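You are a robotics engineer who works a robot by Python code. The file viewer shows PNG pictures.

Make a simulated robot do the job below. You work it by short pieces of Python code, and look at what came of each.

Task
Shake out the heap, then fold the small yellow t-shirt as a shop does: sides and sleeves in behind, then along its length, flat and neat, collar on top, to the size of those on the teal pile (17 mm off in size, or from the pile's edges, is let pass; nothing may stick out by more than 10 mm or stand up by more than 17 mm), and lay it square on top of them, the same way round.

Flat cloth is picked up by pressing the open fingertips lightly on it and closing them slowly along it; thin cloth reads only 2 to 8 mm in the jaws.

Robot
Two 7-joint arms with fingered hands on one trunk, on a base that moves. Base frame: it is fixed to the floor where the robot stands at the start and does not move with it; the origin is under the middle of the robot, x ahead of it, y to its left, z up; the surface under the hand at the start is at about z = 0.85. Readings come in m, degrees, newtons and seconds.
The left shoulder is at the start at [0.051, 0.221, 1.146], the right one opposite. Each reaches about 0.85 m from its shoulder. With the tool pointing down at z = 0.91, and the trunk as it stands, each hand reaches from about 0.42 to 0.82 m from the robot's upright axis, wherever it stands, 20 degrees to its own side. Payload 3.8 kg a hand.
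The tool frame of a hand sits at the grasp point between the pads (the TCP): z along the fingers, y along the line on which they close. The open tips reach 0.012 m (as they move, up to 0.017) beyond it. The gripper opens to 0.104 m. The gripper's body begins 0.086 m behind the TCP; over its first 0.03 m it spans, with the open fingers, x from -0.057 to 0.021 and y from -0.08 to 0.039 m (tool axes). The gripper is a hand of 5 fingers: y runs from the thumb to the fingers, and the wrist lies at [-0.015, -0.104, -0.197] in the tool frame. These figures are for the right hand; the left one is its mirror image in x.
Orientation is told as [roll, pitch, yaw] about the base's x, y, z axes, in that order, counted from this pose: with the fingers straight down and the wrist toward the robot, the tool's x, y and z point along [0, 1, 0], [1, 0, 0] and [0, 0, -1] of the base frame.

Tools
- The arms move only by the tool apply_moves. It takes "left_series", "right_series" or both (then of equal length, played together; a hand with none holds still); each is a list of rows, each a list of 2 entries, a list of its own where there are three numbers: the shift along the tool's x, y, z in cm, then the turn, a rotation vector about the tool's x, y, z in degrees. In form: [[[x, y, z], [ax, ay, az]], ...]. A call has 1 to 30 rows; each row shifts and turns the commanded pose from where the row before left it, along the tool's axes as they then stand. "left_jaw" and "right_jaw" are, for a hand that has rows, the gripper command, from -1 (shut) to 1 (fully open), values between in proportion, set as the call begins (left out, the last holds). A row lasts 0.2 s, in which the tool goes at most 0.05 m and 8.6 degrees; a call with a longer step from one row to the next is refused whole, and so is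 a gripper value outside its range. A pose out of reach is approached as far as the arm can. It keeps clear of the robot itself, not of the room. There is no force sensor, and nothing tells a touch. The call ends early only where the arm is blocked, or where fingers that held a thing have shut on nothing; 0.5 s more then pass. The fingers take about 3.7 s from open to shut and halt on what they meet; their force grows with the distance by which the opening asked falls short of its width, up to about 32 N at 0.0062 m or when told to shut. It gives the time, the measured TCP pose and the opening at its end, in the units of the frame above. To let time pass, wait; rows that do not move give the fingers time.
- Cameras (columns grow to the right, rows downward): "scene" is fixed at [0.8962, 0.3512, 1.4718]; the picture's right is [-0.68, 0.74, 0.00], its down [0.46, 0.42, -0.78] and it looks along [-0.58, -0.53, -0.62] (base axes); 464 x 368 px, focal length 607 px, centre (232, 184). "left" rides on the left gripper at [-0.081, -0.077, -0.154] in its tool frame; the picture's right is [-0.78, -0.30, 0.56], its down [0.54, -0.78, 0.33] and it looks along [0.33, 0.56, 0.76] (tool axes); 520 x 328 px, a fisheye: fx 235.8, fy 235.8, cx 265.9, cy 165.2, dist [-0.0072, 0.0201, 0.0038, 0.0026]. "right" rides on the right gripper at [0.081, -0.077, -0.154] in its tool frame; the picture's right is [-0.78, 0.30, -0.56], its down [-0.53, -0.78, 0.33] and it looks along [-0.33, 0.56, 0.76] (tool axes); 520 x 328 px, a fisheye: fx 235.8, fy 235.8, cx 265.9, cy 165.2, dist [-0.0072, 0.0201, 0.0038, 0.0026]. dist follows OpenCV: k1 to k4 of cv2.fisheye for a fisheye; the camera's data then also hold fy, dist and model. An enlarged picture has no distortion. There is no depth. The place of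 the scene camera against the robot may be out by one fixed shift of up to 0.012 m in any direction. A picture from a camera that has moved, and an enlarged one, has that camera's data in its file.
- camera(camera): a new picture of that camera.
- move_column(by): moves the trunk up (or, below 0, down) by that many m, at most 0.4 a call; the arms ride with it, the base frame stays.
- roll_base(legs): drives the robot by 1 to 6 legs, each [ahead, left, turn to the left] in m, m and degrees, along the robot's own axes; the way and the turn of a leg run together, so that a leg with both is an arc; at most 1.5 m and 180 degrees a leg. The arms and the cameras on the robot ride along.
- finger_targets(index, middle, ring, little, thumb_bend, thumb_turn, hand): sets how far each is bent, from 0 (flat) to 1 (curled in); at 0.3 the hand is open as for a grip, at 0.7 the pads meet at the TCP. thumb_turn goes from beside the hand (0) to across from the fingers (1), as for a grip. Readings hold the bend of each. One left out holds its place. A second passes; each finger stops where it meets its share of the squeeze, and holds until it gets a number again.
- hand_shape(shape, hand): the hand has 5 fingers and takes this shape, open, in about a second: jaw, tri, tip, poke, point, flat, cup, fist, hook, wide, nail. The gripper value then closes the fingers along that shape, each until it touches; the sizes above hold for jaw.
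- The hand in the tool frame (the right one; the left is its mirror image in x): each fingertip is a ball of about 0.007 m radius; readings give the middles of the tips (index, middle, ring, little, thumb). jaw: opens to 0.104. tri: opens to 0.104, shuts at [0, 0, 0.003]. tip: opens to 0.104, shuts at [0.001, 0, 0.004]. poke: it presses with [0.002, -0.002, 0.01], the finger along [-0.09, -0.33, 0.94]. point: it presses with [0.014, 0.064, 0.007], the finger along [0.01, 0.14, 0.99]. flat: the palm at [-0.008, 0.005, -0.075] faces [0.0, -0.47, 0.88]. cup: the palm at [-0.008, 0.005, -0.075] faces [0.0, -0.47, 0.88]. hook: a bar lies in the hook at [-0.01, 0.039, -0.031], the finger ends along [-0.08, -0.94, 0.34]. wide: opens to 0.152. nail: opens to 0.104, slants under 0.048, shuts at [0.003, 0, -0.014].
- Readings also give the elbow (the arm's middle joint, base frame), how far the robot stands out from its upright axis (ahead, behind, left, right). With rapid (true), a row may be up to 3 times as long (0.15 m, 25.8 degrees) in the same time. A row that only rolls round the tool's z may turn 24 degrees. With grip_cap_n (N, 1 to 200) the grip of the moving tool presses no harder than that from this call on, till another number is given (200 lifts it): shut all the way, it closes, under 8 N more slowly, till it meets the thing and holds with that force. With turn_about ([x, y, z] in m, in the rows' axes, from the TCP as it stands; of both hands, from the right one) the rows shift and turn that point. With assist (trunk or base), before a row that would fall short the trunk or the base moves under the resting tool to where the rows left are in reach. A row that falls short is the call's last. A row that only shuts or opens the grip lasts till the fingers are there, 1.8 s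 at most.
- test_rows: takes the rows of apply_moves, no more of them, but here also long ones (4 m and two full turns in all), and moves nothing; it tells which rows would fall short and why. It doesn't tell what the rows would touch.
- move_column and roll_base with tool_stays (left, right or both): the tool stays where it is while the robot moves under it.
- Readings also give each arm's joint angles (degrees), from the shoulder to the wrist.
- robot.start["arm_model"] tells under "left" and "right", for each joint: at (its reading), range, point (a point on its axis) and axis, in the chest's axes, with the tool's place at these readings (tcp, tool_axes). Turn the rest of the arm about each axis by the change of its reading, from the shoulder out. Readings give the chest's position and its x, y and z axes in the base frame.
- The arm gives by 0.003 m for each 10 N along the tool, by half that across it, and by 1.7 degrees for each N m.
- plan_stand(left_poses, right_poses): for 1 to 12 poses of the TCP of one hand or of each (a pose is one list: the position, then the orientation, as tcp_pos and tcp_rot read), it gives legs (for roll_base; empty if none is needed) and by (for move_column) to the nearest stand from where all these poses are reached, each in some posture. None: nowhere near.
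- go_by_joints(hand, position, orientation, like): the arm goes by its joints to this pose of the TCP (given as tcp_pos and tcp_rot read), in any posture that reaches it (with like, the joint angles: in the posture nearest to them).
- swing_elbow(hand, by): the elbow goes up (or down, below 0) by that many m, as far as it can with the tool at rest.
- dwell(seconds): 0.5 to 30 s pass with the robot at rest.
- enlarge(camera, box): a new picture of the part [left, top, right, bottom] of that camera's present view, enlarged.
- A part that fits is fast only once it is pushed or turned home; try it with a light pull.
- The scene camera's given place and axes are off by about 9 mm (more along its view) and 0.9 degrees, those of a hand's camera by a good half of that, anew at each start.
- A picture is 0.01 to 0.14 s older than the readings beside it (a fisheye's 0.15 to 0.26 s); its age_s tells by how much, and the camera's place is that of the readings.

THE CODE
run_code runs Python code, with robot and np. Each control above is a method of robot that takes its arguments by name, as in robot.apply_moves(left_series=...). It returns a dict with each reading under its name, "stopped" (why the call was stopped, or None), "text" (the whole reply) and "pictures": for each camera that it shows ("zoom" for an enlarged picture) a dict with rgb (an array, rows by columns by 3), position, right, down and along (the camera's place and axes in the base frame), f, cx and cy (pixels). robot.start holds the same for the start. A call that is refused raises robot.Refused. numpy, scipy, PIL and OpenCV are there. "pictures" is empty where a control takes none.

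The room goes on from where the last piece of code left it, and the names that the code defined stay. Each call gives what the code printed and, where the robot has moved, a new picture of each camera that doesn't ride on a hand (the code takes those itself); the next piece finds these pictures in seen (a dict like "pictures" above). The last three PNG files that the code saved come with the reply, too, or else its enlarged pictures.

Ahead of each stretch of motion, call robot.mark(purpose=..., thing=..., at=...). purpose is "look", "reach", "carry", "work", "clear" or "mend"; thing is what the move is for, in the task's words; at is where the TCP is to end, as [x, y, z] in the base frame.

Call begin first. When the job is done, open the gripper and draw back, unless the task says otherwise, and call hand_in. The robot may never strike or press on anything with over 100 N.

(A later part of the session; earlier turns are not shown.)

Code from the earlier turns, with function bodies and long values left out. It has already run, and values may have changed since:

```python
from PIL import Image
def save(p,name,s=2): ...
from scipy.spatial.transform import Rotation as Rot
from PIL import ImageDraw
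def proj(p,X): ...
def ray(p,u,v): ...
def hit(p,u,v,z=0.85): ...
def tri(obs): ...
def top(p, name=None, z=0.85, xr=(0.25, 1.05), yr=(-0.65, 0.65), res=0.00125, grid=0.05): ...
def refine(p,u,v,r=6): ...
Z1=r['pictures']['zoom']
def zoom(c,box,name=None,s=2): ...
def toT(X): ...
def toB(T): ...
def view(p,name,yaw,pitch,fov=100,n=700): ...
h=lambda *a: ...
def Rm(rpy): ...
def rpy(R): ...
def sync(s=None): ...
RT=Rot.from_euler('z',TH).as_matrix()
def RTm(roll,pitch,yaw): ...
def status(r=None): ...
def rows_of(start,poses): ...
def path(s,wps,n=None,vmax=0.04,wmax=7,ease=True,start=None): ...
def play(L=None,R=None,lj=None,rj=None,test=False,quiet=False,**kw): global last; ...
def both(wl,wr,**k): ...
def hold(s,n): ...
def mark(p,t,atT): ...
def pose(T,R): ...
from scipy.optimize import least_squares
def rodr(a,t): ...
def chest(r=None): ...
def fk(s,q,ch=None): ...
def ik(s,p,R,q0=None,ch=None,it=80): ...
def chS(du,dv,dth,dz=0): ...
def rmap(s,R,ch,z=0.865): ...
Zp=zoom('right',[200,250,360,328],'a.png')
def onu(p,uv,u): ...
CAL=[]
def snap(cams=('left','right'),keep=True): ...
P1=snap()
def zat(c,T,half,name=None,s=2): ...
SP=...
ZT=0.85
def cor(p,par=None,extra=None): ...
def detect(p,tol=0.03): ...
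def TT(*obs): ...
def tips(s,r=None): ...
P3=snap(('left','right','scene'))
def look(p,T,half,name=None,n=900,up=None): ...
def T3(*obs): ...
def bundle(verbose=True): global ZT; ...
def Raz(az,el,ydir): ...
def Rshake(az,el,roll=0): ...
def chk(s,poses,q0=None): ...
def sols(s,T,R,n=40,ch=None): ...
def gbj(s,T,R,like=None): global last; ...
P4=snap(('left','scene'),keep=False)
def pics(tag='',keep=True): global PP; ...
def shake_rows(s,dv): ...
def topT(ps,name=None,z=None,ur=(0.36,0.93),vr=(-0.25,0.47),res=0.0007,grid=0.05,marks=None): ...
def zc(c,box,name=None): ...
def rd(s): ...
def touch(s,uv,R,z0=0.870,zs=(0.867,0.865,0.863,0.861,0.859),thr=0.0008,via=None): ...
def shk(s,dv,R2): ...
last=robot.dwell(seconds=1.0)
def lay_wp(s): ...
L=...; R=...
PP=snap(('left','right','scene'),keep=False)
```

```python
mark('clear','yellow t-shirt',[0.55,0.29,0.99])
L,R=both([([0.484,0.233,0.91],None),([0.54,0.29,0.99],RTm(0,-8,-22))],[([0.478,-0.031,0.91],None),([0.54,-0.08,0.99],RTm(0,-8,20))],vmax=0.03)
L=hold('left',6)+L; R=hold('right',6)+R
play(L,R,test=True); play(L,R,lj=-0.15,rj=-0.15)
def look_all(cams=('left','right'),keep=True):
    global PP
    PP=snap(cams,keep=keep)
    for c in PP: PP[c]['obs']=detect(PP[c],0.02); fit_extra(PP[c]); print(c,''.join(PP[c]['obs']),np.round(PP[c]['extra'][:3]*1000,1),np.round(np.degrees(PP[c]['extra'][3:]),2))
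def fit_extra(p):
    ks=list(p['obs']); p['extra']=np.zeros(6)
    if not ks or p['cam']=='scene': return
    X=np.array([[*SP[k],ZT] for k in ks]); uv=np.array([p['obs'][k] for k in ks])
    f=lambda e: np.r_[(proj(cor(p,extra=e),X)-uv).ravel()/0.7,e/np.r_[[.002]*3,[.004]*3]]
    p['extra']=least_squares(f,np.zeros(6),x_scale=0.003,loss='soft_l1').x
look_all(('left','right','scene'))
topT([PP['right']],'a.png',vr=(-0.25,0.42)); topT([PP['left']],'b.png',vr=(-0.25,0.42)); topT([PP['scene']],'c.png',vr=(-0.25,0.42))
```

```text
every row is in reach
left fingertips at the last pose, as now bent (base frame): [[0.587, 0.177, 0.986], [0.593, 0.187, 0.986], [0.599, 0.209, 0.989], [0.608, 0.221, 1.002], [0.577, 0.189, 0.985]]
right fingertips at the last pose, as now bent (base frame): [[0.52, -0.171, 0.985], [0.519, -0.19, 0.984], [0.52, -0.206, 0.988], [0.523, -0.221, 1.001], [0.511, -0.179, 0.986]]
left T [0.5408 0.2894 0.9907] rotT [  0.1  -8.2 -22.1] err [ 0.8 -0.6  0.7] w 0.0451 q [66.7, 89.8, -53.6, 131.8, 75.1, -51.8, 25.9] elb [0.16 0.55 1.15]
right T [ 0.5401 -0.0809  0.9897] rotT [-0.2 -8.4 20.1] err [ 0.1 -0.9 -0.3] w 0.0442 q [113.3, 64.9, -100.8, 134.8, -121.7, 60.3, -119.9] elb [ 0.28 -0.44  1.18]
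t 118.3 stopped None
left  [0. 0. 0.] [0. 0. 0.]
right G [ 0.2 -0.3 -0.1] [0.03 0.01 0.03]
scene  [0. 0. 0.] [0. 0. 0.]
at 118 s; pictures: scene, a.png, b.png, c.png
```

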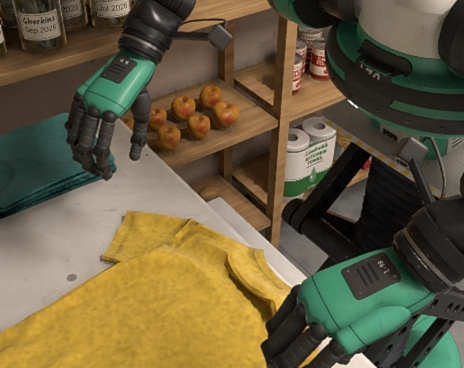

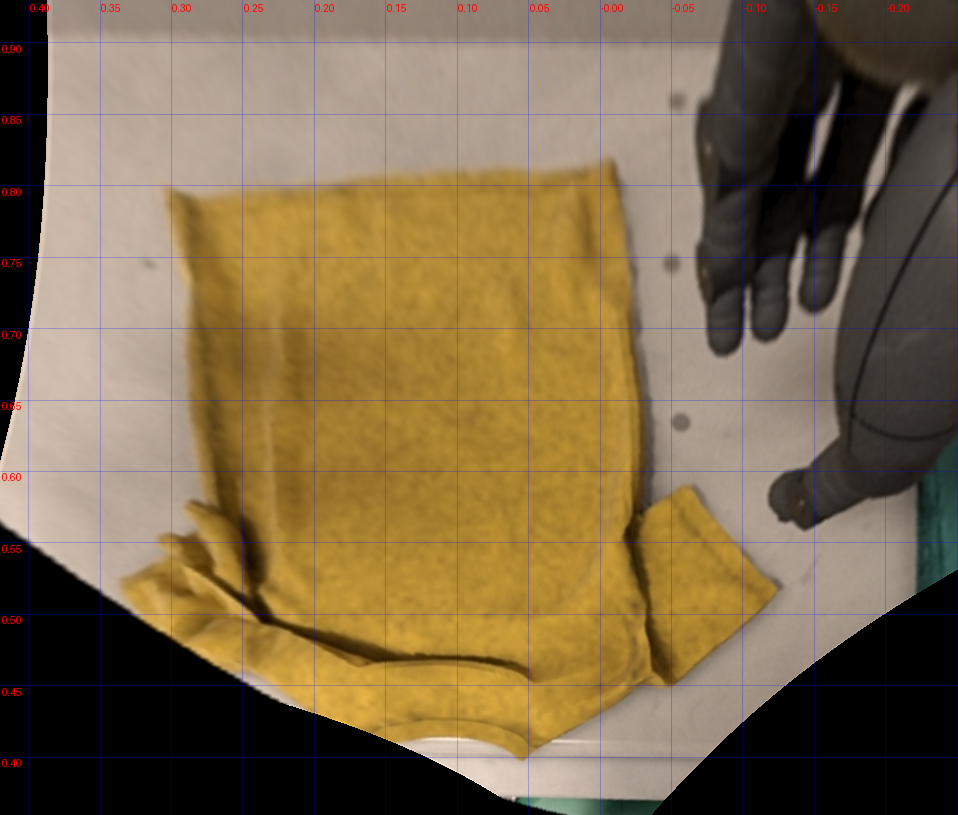

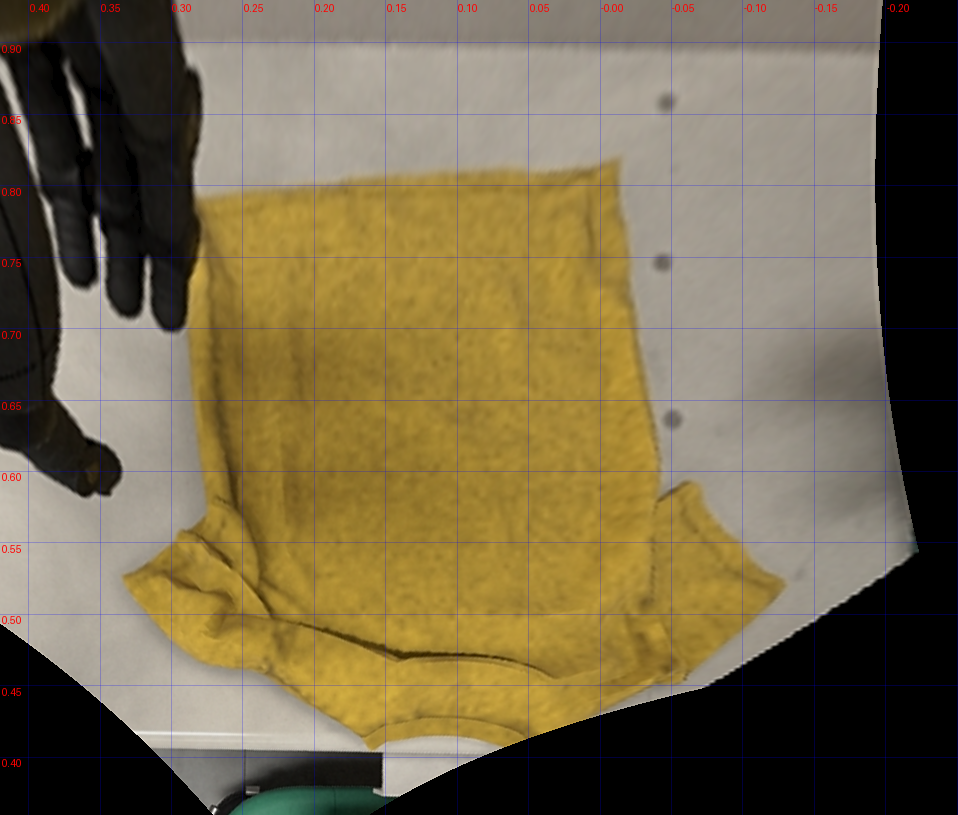

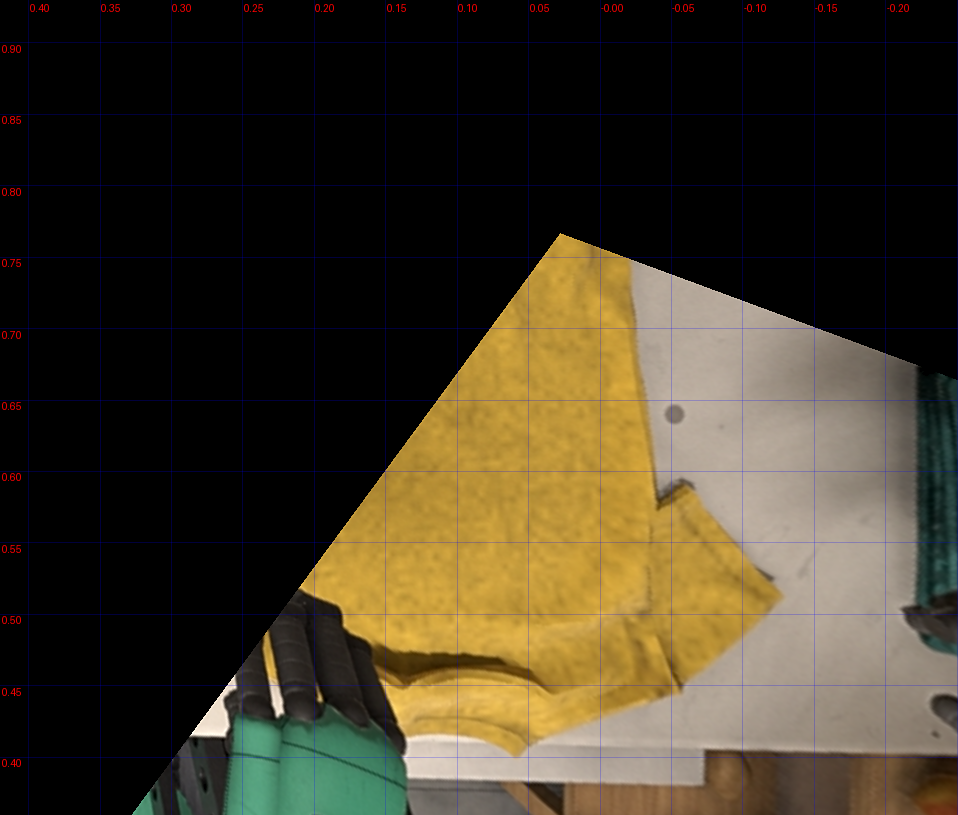

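```python
Za=zat('left',[0.47,0.17,0.857],0.15,'a.png'); Zb=zat('right',[0.48,0.0,0.857],0.13,'b.png'); Zs=zc('scene',[90,195,310,340],'c.png')
```

```text
at 118 s; pictures: a.png, b.png, c.png
```

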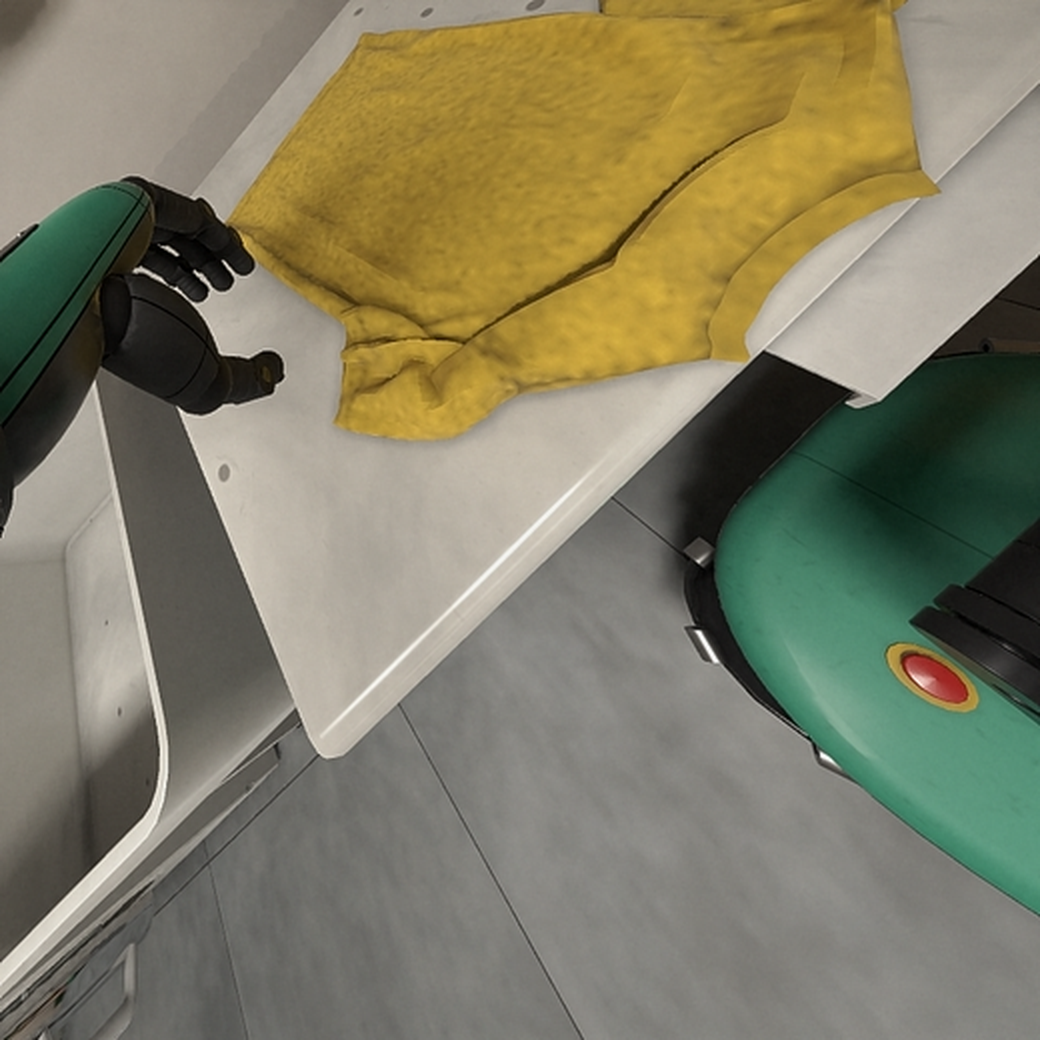

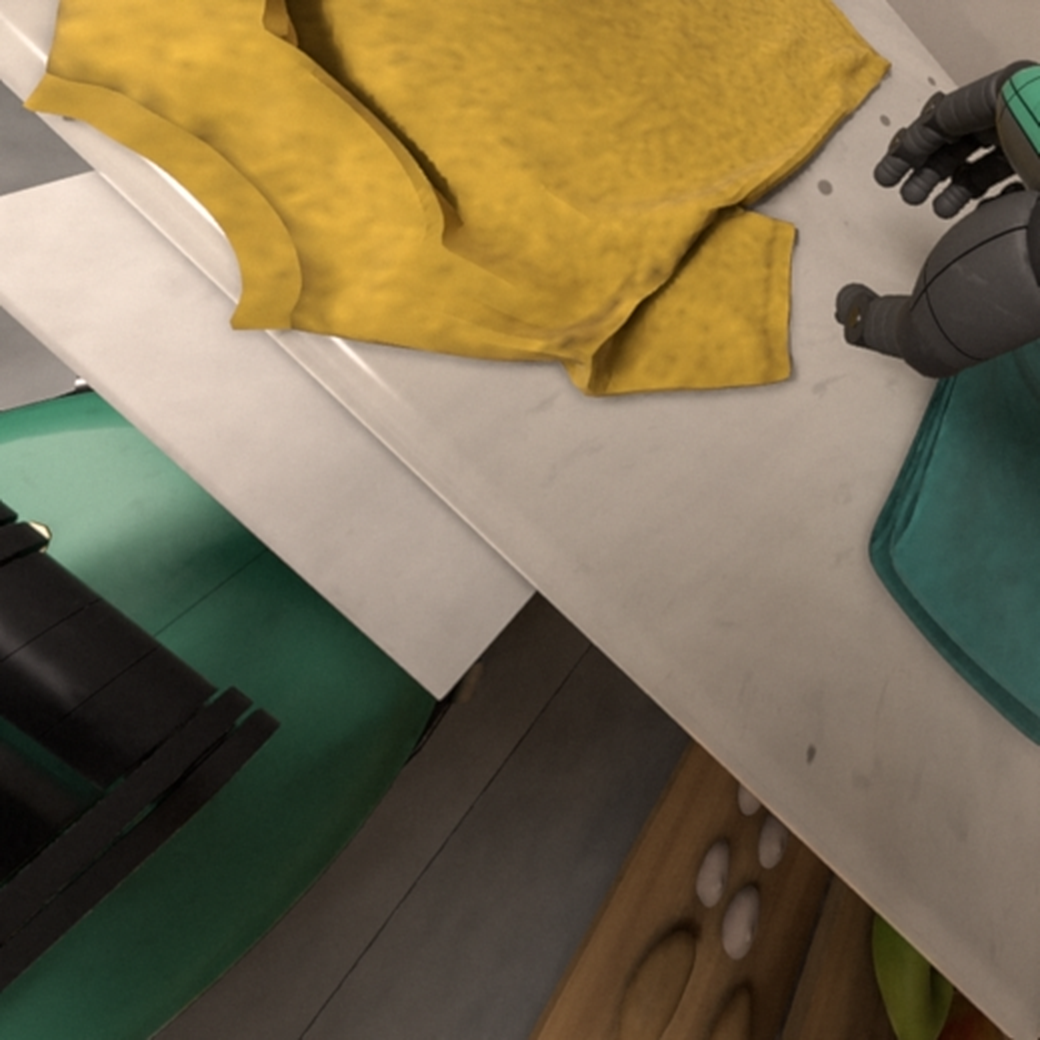

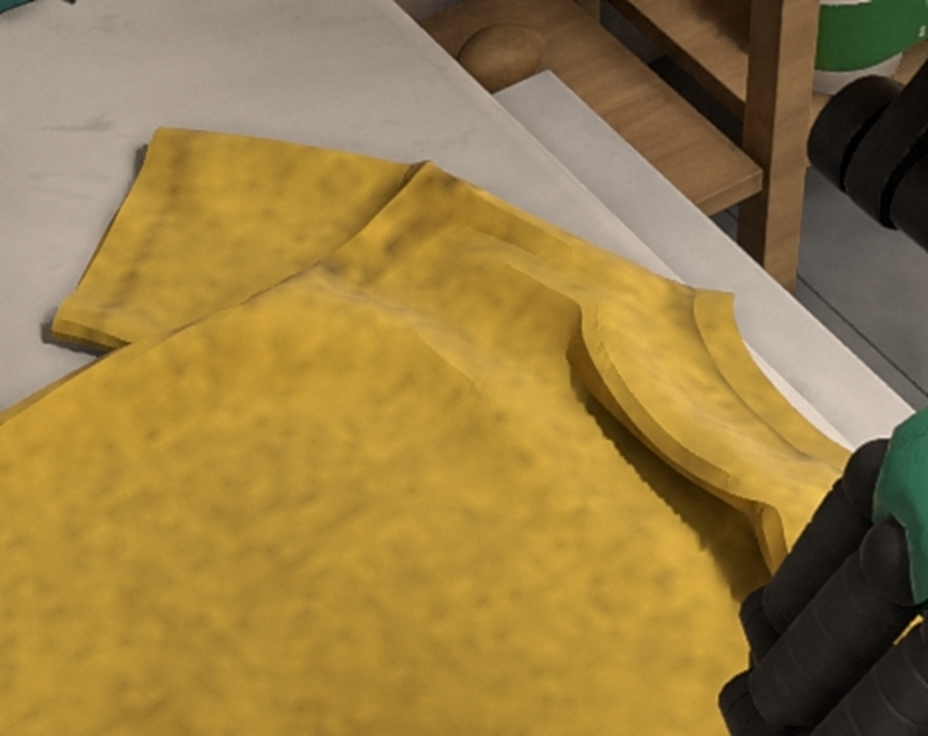

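```python
Zp['cam']='right'; Z1['cam']='scene'
Zs=zc('scene',[0,95,135,230]); Zr=zc('right',[230,250,400,328])
kw=dict(ur=(0.44,0.74),vr=(-0.47,-0.17),res=0.0005,grid=0.02)
zt=0.888
ims=[]
for p in (Zp,Zs,Zr,P1['right'],P3['left'],P4['left']):
    topT([p],'t.png',z=zt,**kw); ims.append(np.array(Image.open('t.png')))
Image.fromarray(np.hstack(ims[:2])).save('a.png'); Image.fromarray(np.hstack(ims[2:4])).save('b.png'); Image.fromarray(np.hstack(ims[4:])).save('c.png')
import os; os.remove('t.png')
```

```text
at 118 s; pictures: a.png, b.png, c.png
```

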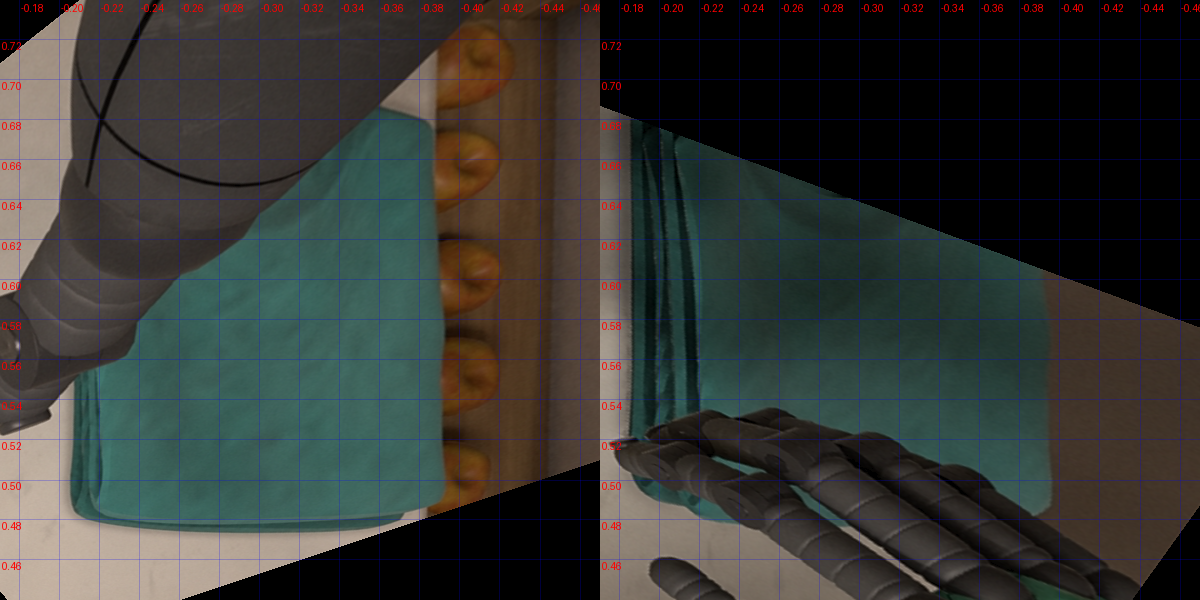

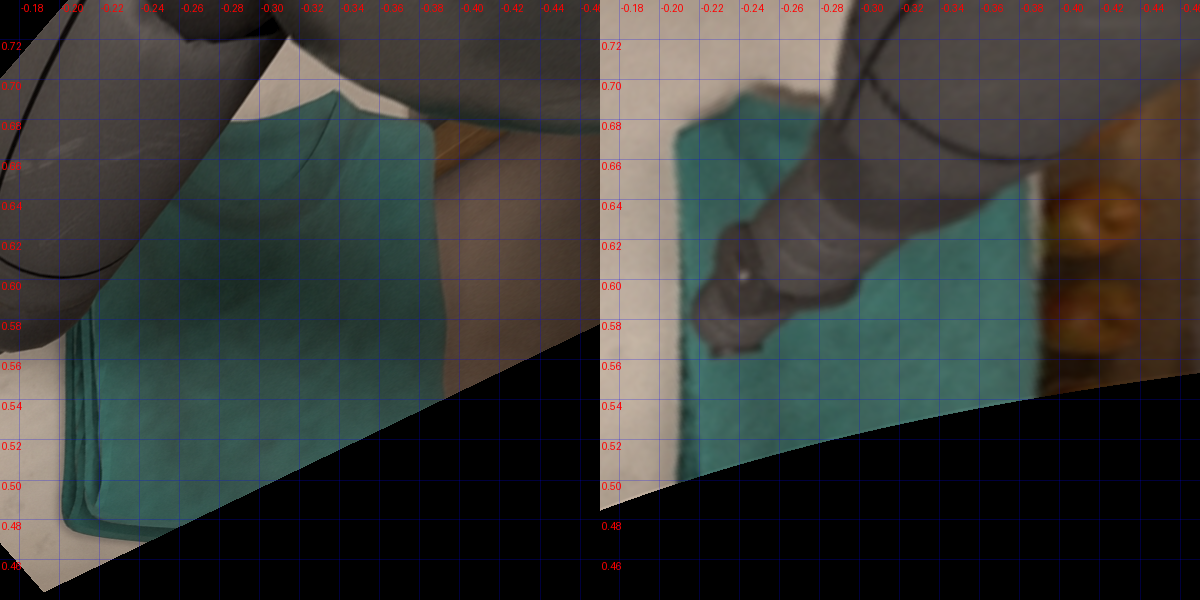

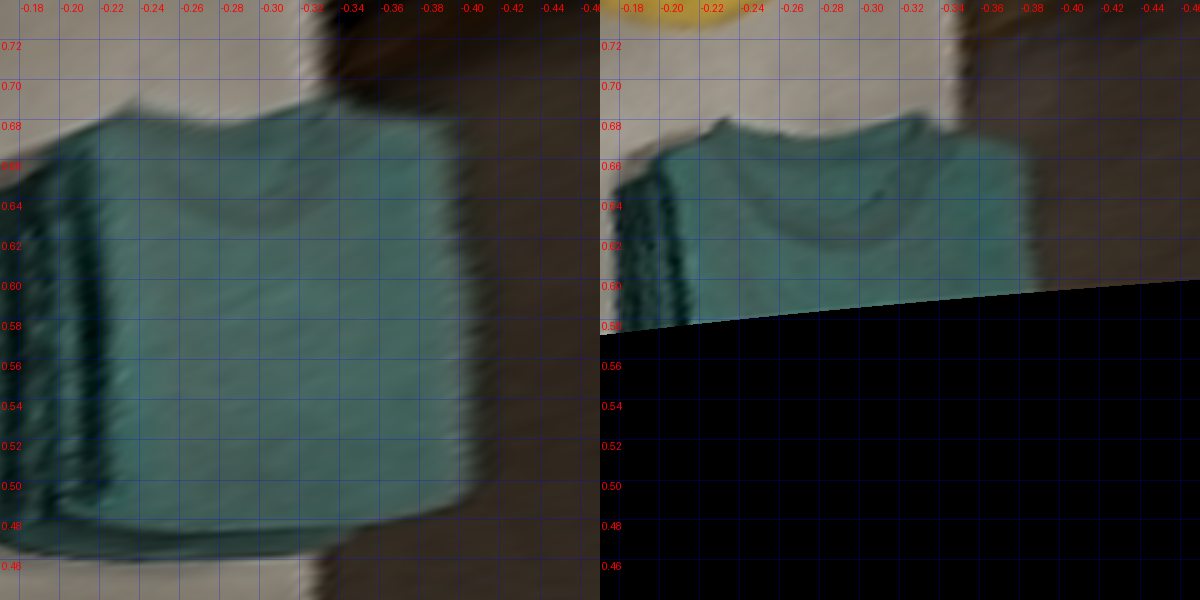

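```python
def chB(du,dv,dth=0):
    c,C=chest(); b=np.r_[last['robot x, y, heading'][:2],0]; Rz=Rot.from_euler('z',dth,degrees=True).as_matrix()
    return b+Rz@(c-b)+toB([du,dv,0]),Rz@C
print(toT(np.r_[last['robot x, y, heading'][:2],0]))
def Rp(s,yaw,lean=0,pitch=0):
    """yaw about vertical; pitch about the tool's x (neg: thumb side low); lean about the closing axis (pos: little-finger side up)"""
    sg=1 if s=='left' else -1
    return RTm(0,0,yaw)@Rot.from_euler('x',-pitch,degrees=True).as_matrix().T@Rot.from_euler('y',sg*lean,degrees=True).as_matrix()
print(np.round(RT.T@Rp('left',0,20,0),2),np.round(RT.T@Rp('left',0,0,-10),2),np.round(RT.T@RTm(0,-10,0),2),sep='\n')
ch=chB(0,0.083)
for s,T,yaws in[('left',[0.82,0.28,0.865],(-45,-60,-75)),('left',[0.82,0.17,0.875],(-45,-60,-75)),('right',[0.83,-0.02,0.865],(45,60,75)),('right',[0.83,0.09,0.875],(45,60,75))]:
    for y in yaws:
        for lean in(0,15,30):
            q0=[70,40,-60,60,60,-40,30] if s=='left' else [90,30,-80,60,60,-40,60]
            q,e=ik(s,toB(T),Rp(s,y,lean),q0,ch=ch,it=120)
            print(s,T,y,lean,round(e,3),np.round(q),np.round(toT(fk(s,q,ch)[2][3]),2))
```

```text
[0.07857483 0.03678161 0.        ]
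[[-0.    1.    0.  ]
 [ 0.94  0.    0.34]
 [ 0.34  0.   -0.94]]
[[ 0.    0.98  0.17]
 [ 1.   -0.    0.  ]
 [ 0.    0.17 -0.98]]
[[ 0.    0.98  0.17]
 [ 1.   -0.    0.  ]
 [ 0.    0.17 -0.98]]
left [0.82, 0.28, 0.865] -45 0 0.006 [ 88.   6. -59.   8.  88. -58. -53.] [0.42 0.35 1.11]
left [0.82, 0.28, 0.865] -45 15 0.0 [ 81.  21. -69.  45.  72. -50. -30.] [0.4  0.42 1.07]
left [0.82, 0.28, 0.865] -45 30 0.0 [ 81.  26. -77.  60.  52. -45. -13.] [0.39 0.45 1.07]
left [0.82, 0.28, 0.865] -60 0 0.025 [ 88.   7. -59.   8.  94. -64. -69.] [0.42 0.35 1.11]
left [0.82, 0.28, 0.865] -60 15 0.0 [ 82.  17. -63.  33.  85. -55. -59.] [0.41 0.4  1.08]
left [0.82, 0.28, 0.865] -60 30 0.0 [ 79.  28. -73.  58.  71. -41. -42.] [0.39 0.45 1.07]
left [0.82, 0.28, 0.865] -75 0 0.044 [ 85.  12. -59.  20.  94. -70. -77.] [0.42 0.38 1.09]
left [0.82, 0.28, 0.865] -75 15 0.009 [ 89.   5. -58.   5.  94. -63. -91.] [0.42 0.34 1.11]
left [0.82, 0.28, 0.865] -75 30 0.0 [ 77.  26. -65.  49.  87. -47. -74.] [0.39 0.44 1.06]
left [0.82, 0.17, 0.875] -45 0 0.011 [ 87.   0. -65.  17.  84. -54. -37.] [0.42 0.32 1.1 ]
left [0.82, 0.17, 0.875] -45 15 0.0 [ 85.   7. -72.  37.  67. -49. -21.] [0.42 0.35 1.09]
left [0.82, 0.17, 0.875] -45 30 0.0 [ 84.  11. -80.  52.  47. -48.  -4.] [0.42 0.37 1.08]
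left [0.82, 0.17, 0.875] -60 0 0.028 [ 89.  -4. -60.   5.  90. -59. -61.] [0.42 0.29 1.12]
left [0.82, 0.17, 0.875] -60 15 0.0 [ 85.   3. -66.  26.  81. -52. -51.] [0.42 0.33 1.09]
left [0.82, 0.17, 0.875] -60 30 0.0 [ 83.  15. -77.  52.  63. -42. -29.] [0.41 0.39 1.08]
left [0.82, 0.17, 0.875] -75 0 0.045 [ 89.  -2. -60.   9.  94. -65. -74.] [0.42 0.3  1.11]
left [0.82, 0.17, 0.875] -75 15 0.012 [ 89.  -5. -61.   6.  92. -58. -81.] [0.42 0.29 1.12]
left [0.82, 0.17, 0.875] -75 30 0.0 [ 81.  14. -71.  46.  81. -44. -61.] [0.41 0.39 1.07]
right [0.83, -0.02, 0.865] 45 0 0.016 [ 87.   9. -72.  17.  98. -55. -47.] [ 0.42 -0.12  1.1 ]
right [0.83, -0.02, 0.865] 45 15 0.0 [ 88.  16. -83.  37.  86. -45. -32.] [ 0.41 -0.15  1.1 ]
right [0.83, -0.02, 0.865] 45 30 0.0 [ 91.  22. -96.  54.  64. -37.  -8.] [ 0.41 -0.18  1.11]
right [0.83, -0.02, 0.865] 60 0 0.034 [ 89.   3. -68.   5. 102. -62. -69.] [ 0.42 -0.09  1.11]
right [0.83, -0.02, 0.865] 60 15 0.0 [ 88.   8. -73.  17.  98. -52. -66.] [ 0.42 -0.11  1.1 ]
right [0.83, -0.02, 0.865] 60 30 0.0 [ 87.  24. -89.  52.  82. -35. -41.] [ 0.4  -0.19  1.1 ]
right [0.83, -0.02, 0.865] 75 0 0.052 [ 89.   5. -67.   7. 104. -68. -82.] [ 0.42 -0.1   1.11]
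right [0.83, -0.02, 0.865] 75 15 0.017 [ 89.   4. -69.   7. 104. -60. -89.] [ 0.42 -0.09  1.11]
right [0.83, -0.02, 0.865] 75 30 0.0 [ 83.  22. -77.  43.  98. -43. -76.] [ 0.4  -0.18  1.08]
right [0.83, 0.09, 0.875] 45 0 0.023 [ 90.  -7. -73.   5.  95. -51. -42.] [ 0.41 -0.04  1.11]
right [0.83, 0.09, 0.875] 45 15 0.0 [ 90.  -4. -83.  18.  84. -45. -30.] [ 0.42 -0.05  1.11]
right [0.83, 0.09, 0.875] 45 30 0.0 [ 92.   5. -97.  42.  62. -41.  -2.] [ 0.42 -0.1   1.11]
right [0.83, 0.09, 0.875] 60 0 0.038 [ 87.   1. -73.  19.  98. -55. -52.] [ 0.42 -0.08  1.1 ]
right [0.83, 0.09, 0.875] 60 15 0.007 [ 90.  -7. -75.   8.  95. -48. -60.] [ 0.41 -0.04  1.11]
right [0.83, 0.09, 0.875] 60 30 0.0 [ 90.   9. -92.  43.  77. -36. -30.] [ 0.42 -0.12  1.1 ]
right [0.83, 0.09, 0.875] 75 0 0.057 [ 89.  -5. -68.   6. 101. -63. -74.] [ 0.42 -0.05  1.11]
right [0.83, 0.09, 0.875] 75 15 0.022 [ 87.   1. -74.  20.  99. -53. -72.] [ 0.42 -0.08  1.1 ]
right [0.83, 0.09, 0.875] 75 30 0.0 [ 86.   8. -82.  36.  93. -40. -65.] [ 0.42 -0.11  1.09]
at 118 s; pictures: none, as the robot has not moved
```

```python
mark('reach','hem corners of the yellow t-shirt',[0.54,0.373,0.99])
last=robot.roll_base(legs=[[0.0,0.085,0.0]]); last=robot.dwell(seconds=0.5); sync(); status(); print(toT(np.r_[last['robot x, y, heading'][:2],0]),last['robot x, y, heading'])
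look_all()
topT([PP['right']],'a.png',vr=(-0.25,0.42)); topT([PP['left']],'b.png',vr=(-0.25,0.42))
Rr=Rp('right',60,22,-5); Tr=[0.775,-0.01,0.94]
q1,e=ik('right',toB(Tr),Rr,[88,20,-80,55,85,-45,-45],it=150); print(np.round(q1),e)
q0=np.array(last['right_joint angles'])
for a in np.linspace(0,1,11): print(np.round(toT(fk('right',q0+(q1-q0)*a)[0]),2),end=' ')
```

```text
left T [0.5403 0.3727 0.9902] rotT [  0.1  -8.2 -22. ] err [0. 0. 0.] w 0.0451 q [66.7, 89.8, -53.6, 131.9, 75.0, -51.8, 26.0] elb [0.16 0.63 1.15]
right T [0.5401 0.0025 0.9893] rotT [-0.2 -8.4 20.2] err [0. 0. 0.] w 0.0442 q [113.3, 64.9, -100.8, 134.8, -121.7, 60.3, -119.8] elb [ 0.28 -0.35  1.18]
t 120.5 stopped None
[0.0817303  0.12049053 0.        ] [0.1025, 0.1034, -10.7]
left G [-0.3  0.9  0.1] [-0.09 -0.03 -0.  ]
right G [ 0.1 -0.1 -0.1] [0.01 0.   0.01]
[ 89.  37. -80.  73.  82. -45. -31.] 3.529729519744498e-05
[0.54 0.   0.99] [0.52 0.06 1.  ] [0.52 0.12 1.04] [0.54 0.15 1.1 ] [0.6  0.15 1.16] [0.68 0.12 1.2 ] [0.75 0.07 1.2 ] [0.81 0.02 1.15] [ 0.83 -0.02  1.08] [ 0.82 -0.03  1.  ] [ 0.77 -0.01  0.94]
at 121 s; pictures: scene, a.png, b.png
```

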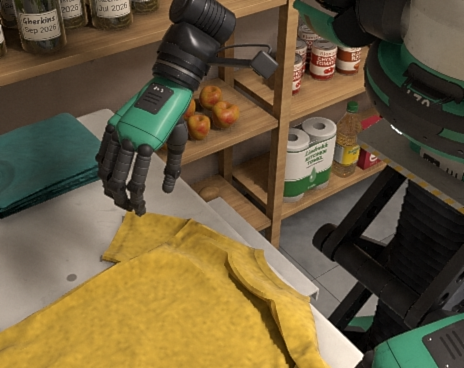

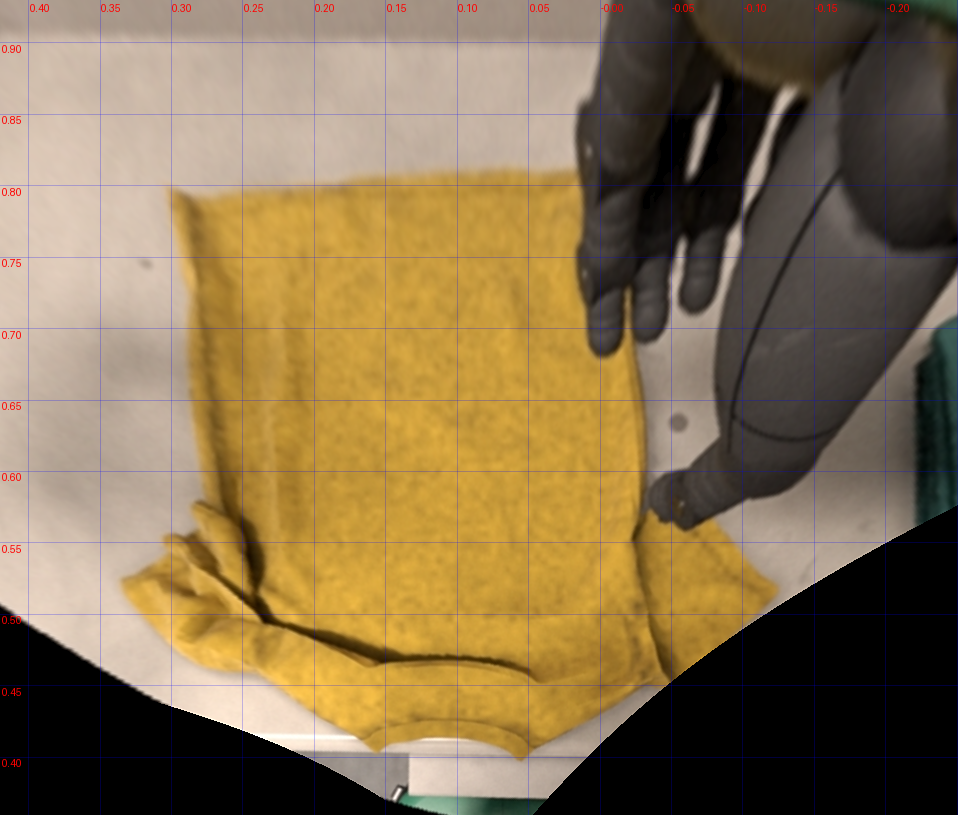

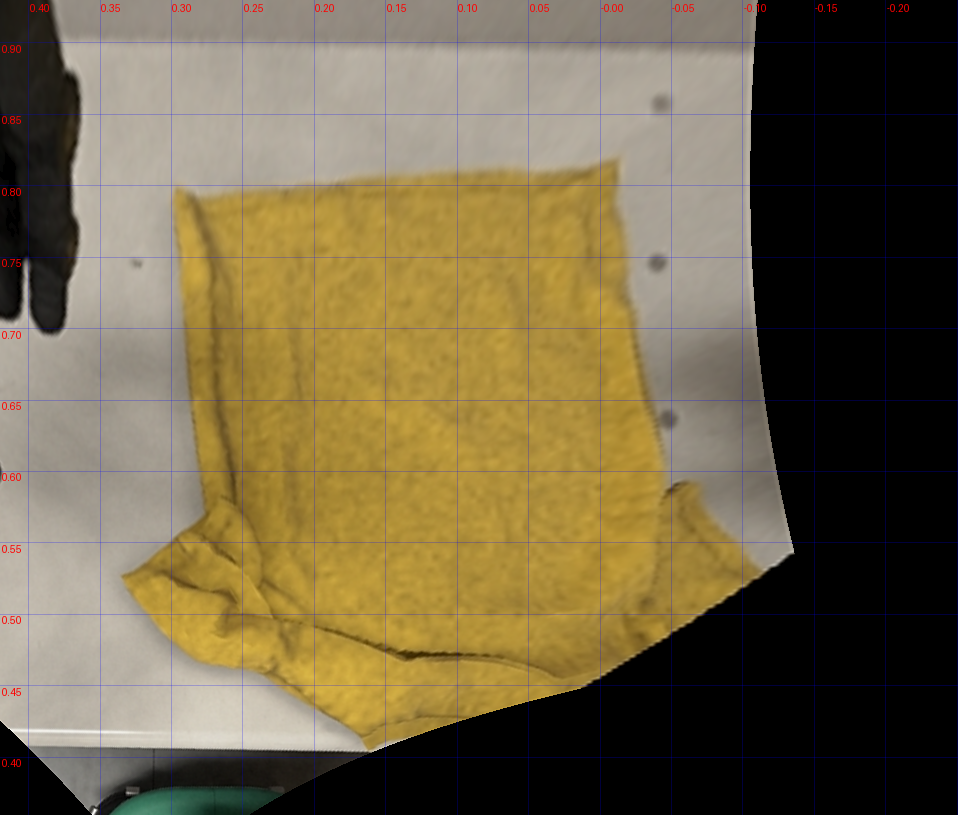

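```python
Rr=Rp('right',58,20,-5); Tr=[0.71,-0.02,0.96]
q1,e=ik('right',toB(Tr),Rr,[88,20,-80,55,85,-45,-45],it=150); print(np.round(q1),e)
pts=np.array([toT(fk('right',q0+(q1-q0)*a)[0]) for a in np.linspace(0,1,21)]); print(pts.max(0),pts.min(0))
mark('reach','right hem corner of the yellow t-shirt',[0.785,-0.005,0.865])
gbj('right',Tr,Rr,q1)
Rr=Rp('right',62,22,-5); Rl=Rp('left',-55,22,-5)
L,R=both([([0.66,0.335,0.98],Rp('left',-40,12,-6)),([0.765,0.283,0.915],Rl)],[([0.785,-0.005,0.915],Rr)],vmax=0.035)
play(L,R,test=True); play(L,R,lj=-0.2,rj=-0.2)
look_all()
Za=zat('left',[0.765,0.27,0.857],0.07); Zb=zat('right',[0.785,0.005,0.857],0.07)
topT([Za,PP['left']],'a.png',ur=(0.62,0.88),vr=(0.12,0.40),res=0.0003,grid=0.02); topT([Zb,PP['right']],'b.png',ur=(0.62,0.88),vr=(-0.1,0.18),res=0.0003,grid=0.02)
```

```text
[ 91.  48. -81.  93.  77. -48. -17.] 1.7470279946701761e-06
[0.77212148 0.15170304 1.20250814] [ 0.49778332 -0.02901642  0.95999998]
left T [0.5404 0.3728 0.9906] rotT [  0.1  -8.2 -22. ] err [0.2 0.  0.4] w 0.0451 q [66.6, 89.7, -53.7, 131.8, 74.9, -51.8, 26.0] elb [0.16 0.63 1.15]
right T [ 0.7098 -0.0207  0.9603] rotT [-19.9  -5.1  57.7] err [-0.2 -0.7  0.3] w 0.0442 q [88.4, 48.3, -78.1, 93.1, 76.0, -49.5, -17.3] elb [ 0.34 -0.3   1.12]
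t 125.0 stopped None
every row is in reach
left fingertips at the last pose, as now bent (base frame): [[0.814, 0.108, 0.912], [0.827, 0.116, 0.918], [0.84, 0.122, 0.928], [0.849, 0.126, 0.945], [0.794, 0.165, 0.91]]
right fingertips at the last pose, as now bent (base frame): [[0.786, -0.124, 0.912], [0.798, -0.134, 0.918], [0.808, -0.142, 0.928], [0.816, -0.148, 0.946], [0.753, -0.173, 0.91]]
left T [0.7651 0.2833 0.9151] rotT [ 22.1  -4.9 -55.2] err [0.1 0.3 0.1] w 0.0425 q [74.8, 39.2, -62.8, 78.5, 67.2, -50.9, -27.3] elb [0.36 0.51 1.06]
right T [ 0.7843 -0.0057  0.9148] rotT [-21.8  -5.2  62.2] err [-0.7 -0.7 -0.2] w 0.0416 q [84.8, 33.8, -76.4, 68.2, 82.9, -44.8, -37.9] elb [ 0.38 -0.24  1.09]
t 127.8 stopped None
left G [ 4.7  5.7 -1.3] [-0.13  0.12 -0.01]
right C [ 0.7  0.6 -0. ] [-0.02  0.02 -0.02]
at 128 s; pictures: scene, a.png, b.png
```

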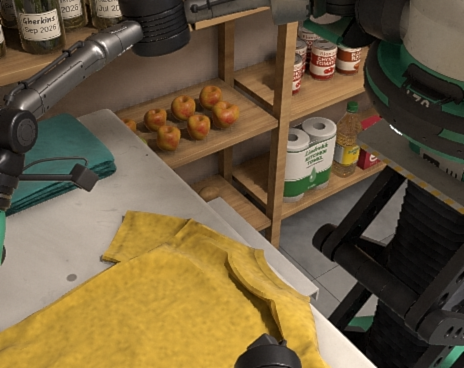

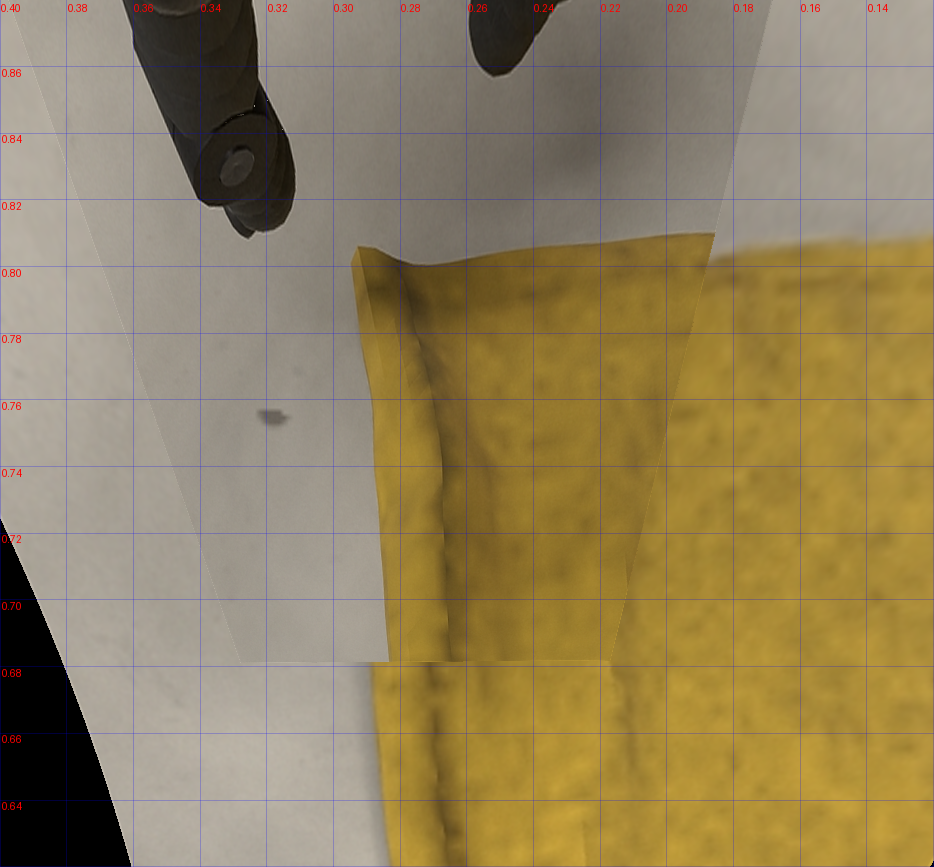

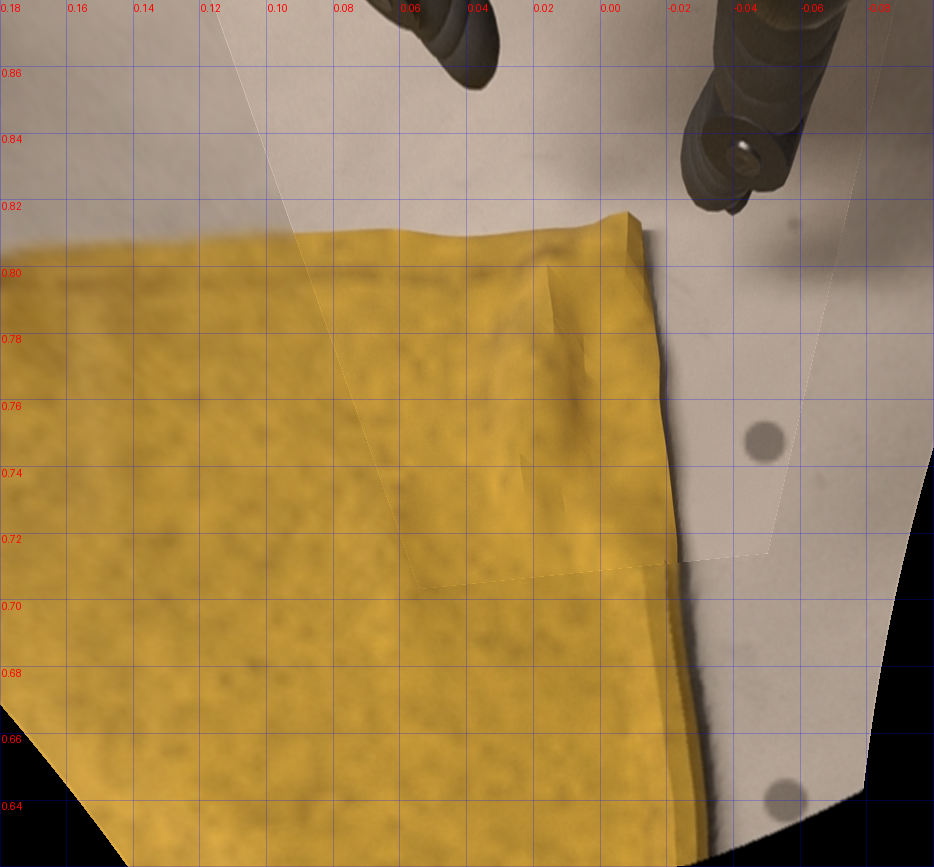

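```python
def tipview(s,name):
    p=robot.camera(camera=s)['pictures'][s]; c=toT(np.array(last[s+'_tcp_pos']))
    z=zat(s,c,0.05); tp=tips(s); q=cor(z); uv=proj(q,tp)*2+0.5
    I=Image.fromarray(z['rgb']).resize((1040,1040),Image.LANCZOS); I=Image.fromarray((255*(np.array(I)/255.)**0.55).astype(np.uint8)); D=ImageDraw.Draw(I)
    for X,(a,b) in zip(tp,uv):
        r=0.007*z['f']*2/((X-q['position'])@q['along']); D.ellipse([a-r,b-r,a+r,b+r],outline=(255,0,0))
    I.save(name); print(s,np.round(uv)); return z
Tl=tipview('left','a.png'); Tr_=tipview('right','b.png'); TL=np.array(last['left_fingertips']); TR=np.array(last['right_fingertips'])
```

```text
left [[556. 217.]
 [448. 284.]
 [325. 345.]
 [158. 363.]
 [677. 691.]]
right [[493. 273.]
 [610. 343.]
 [746. 395.]
 [935. 426.]
 [367. 790.]]
at 128 s; pictures: a.png, b.png
```

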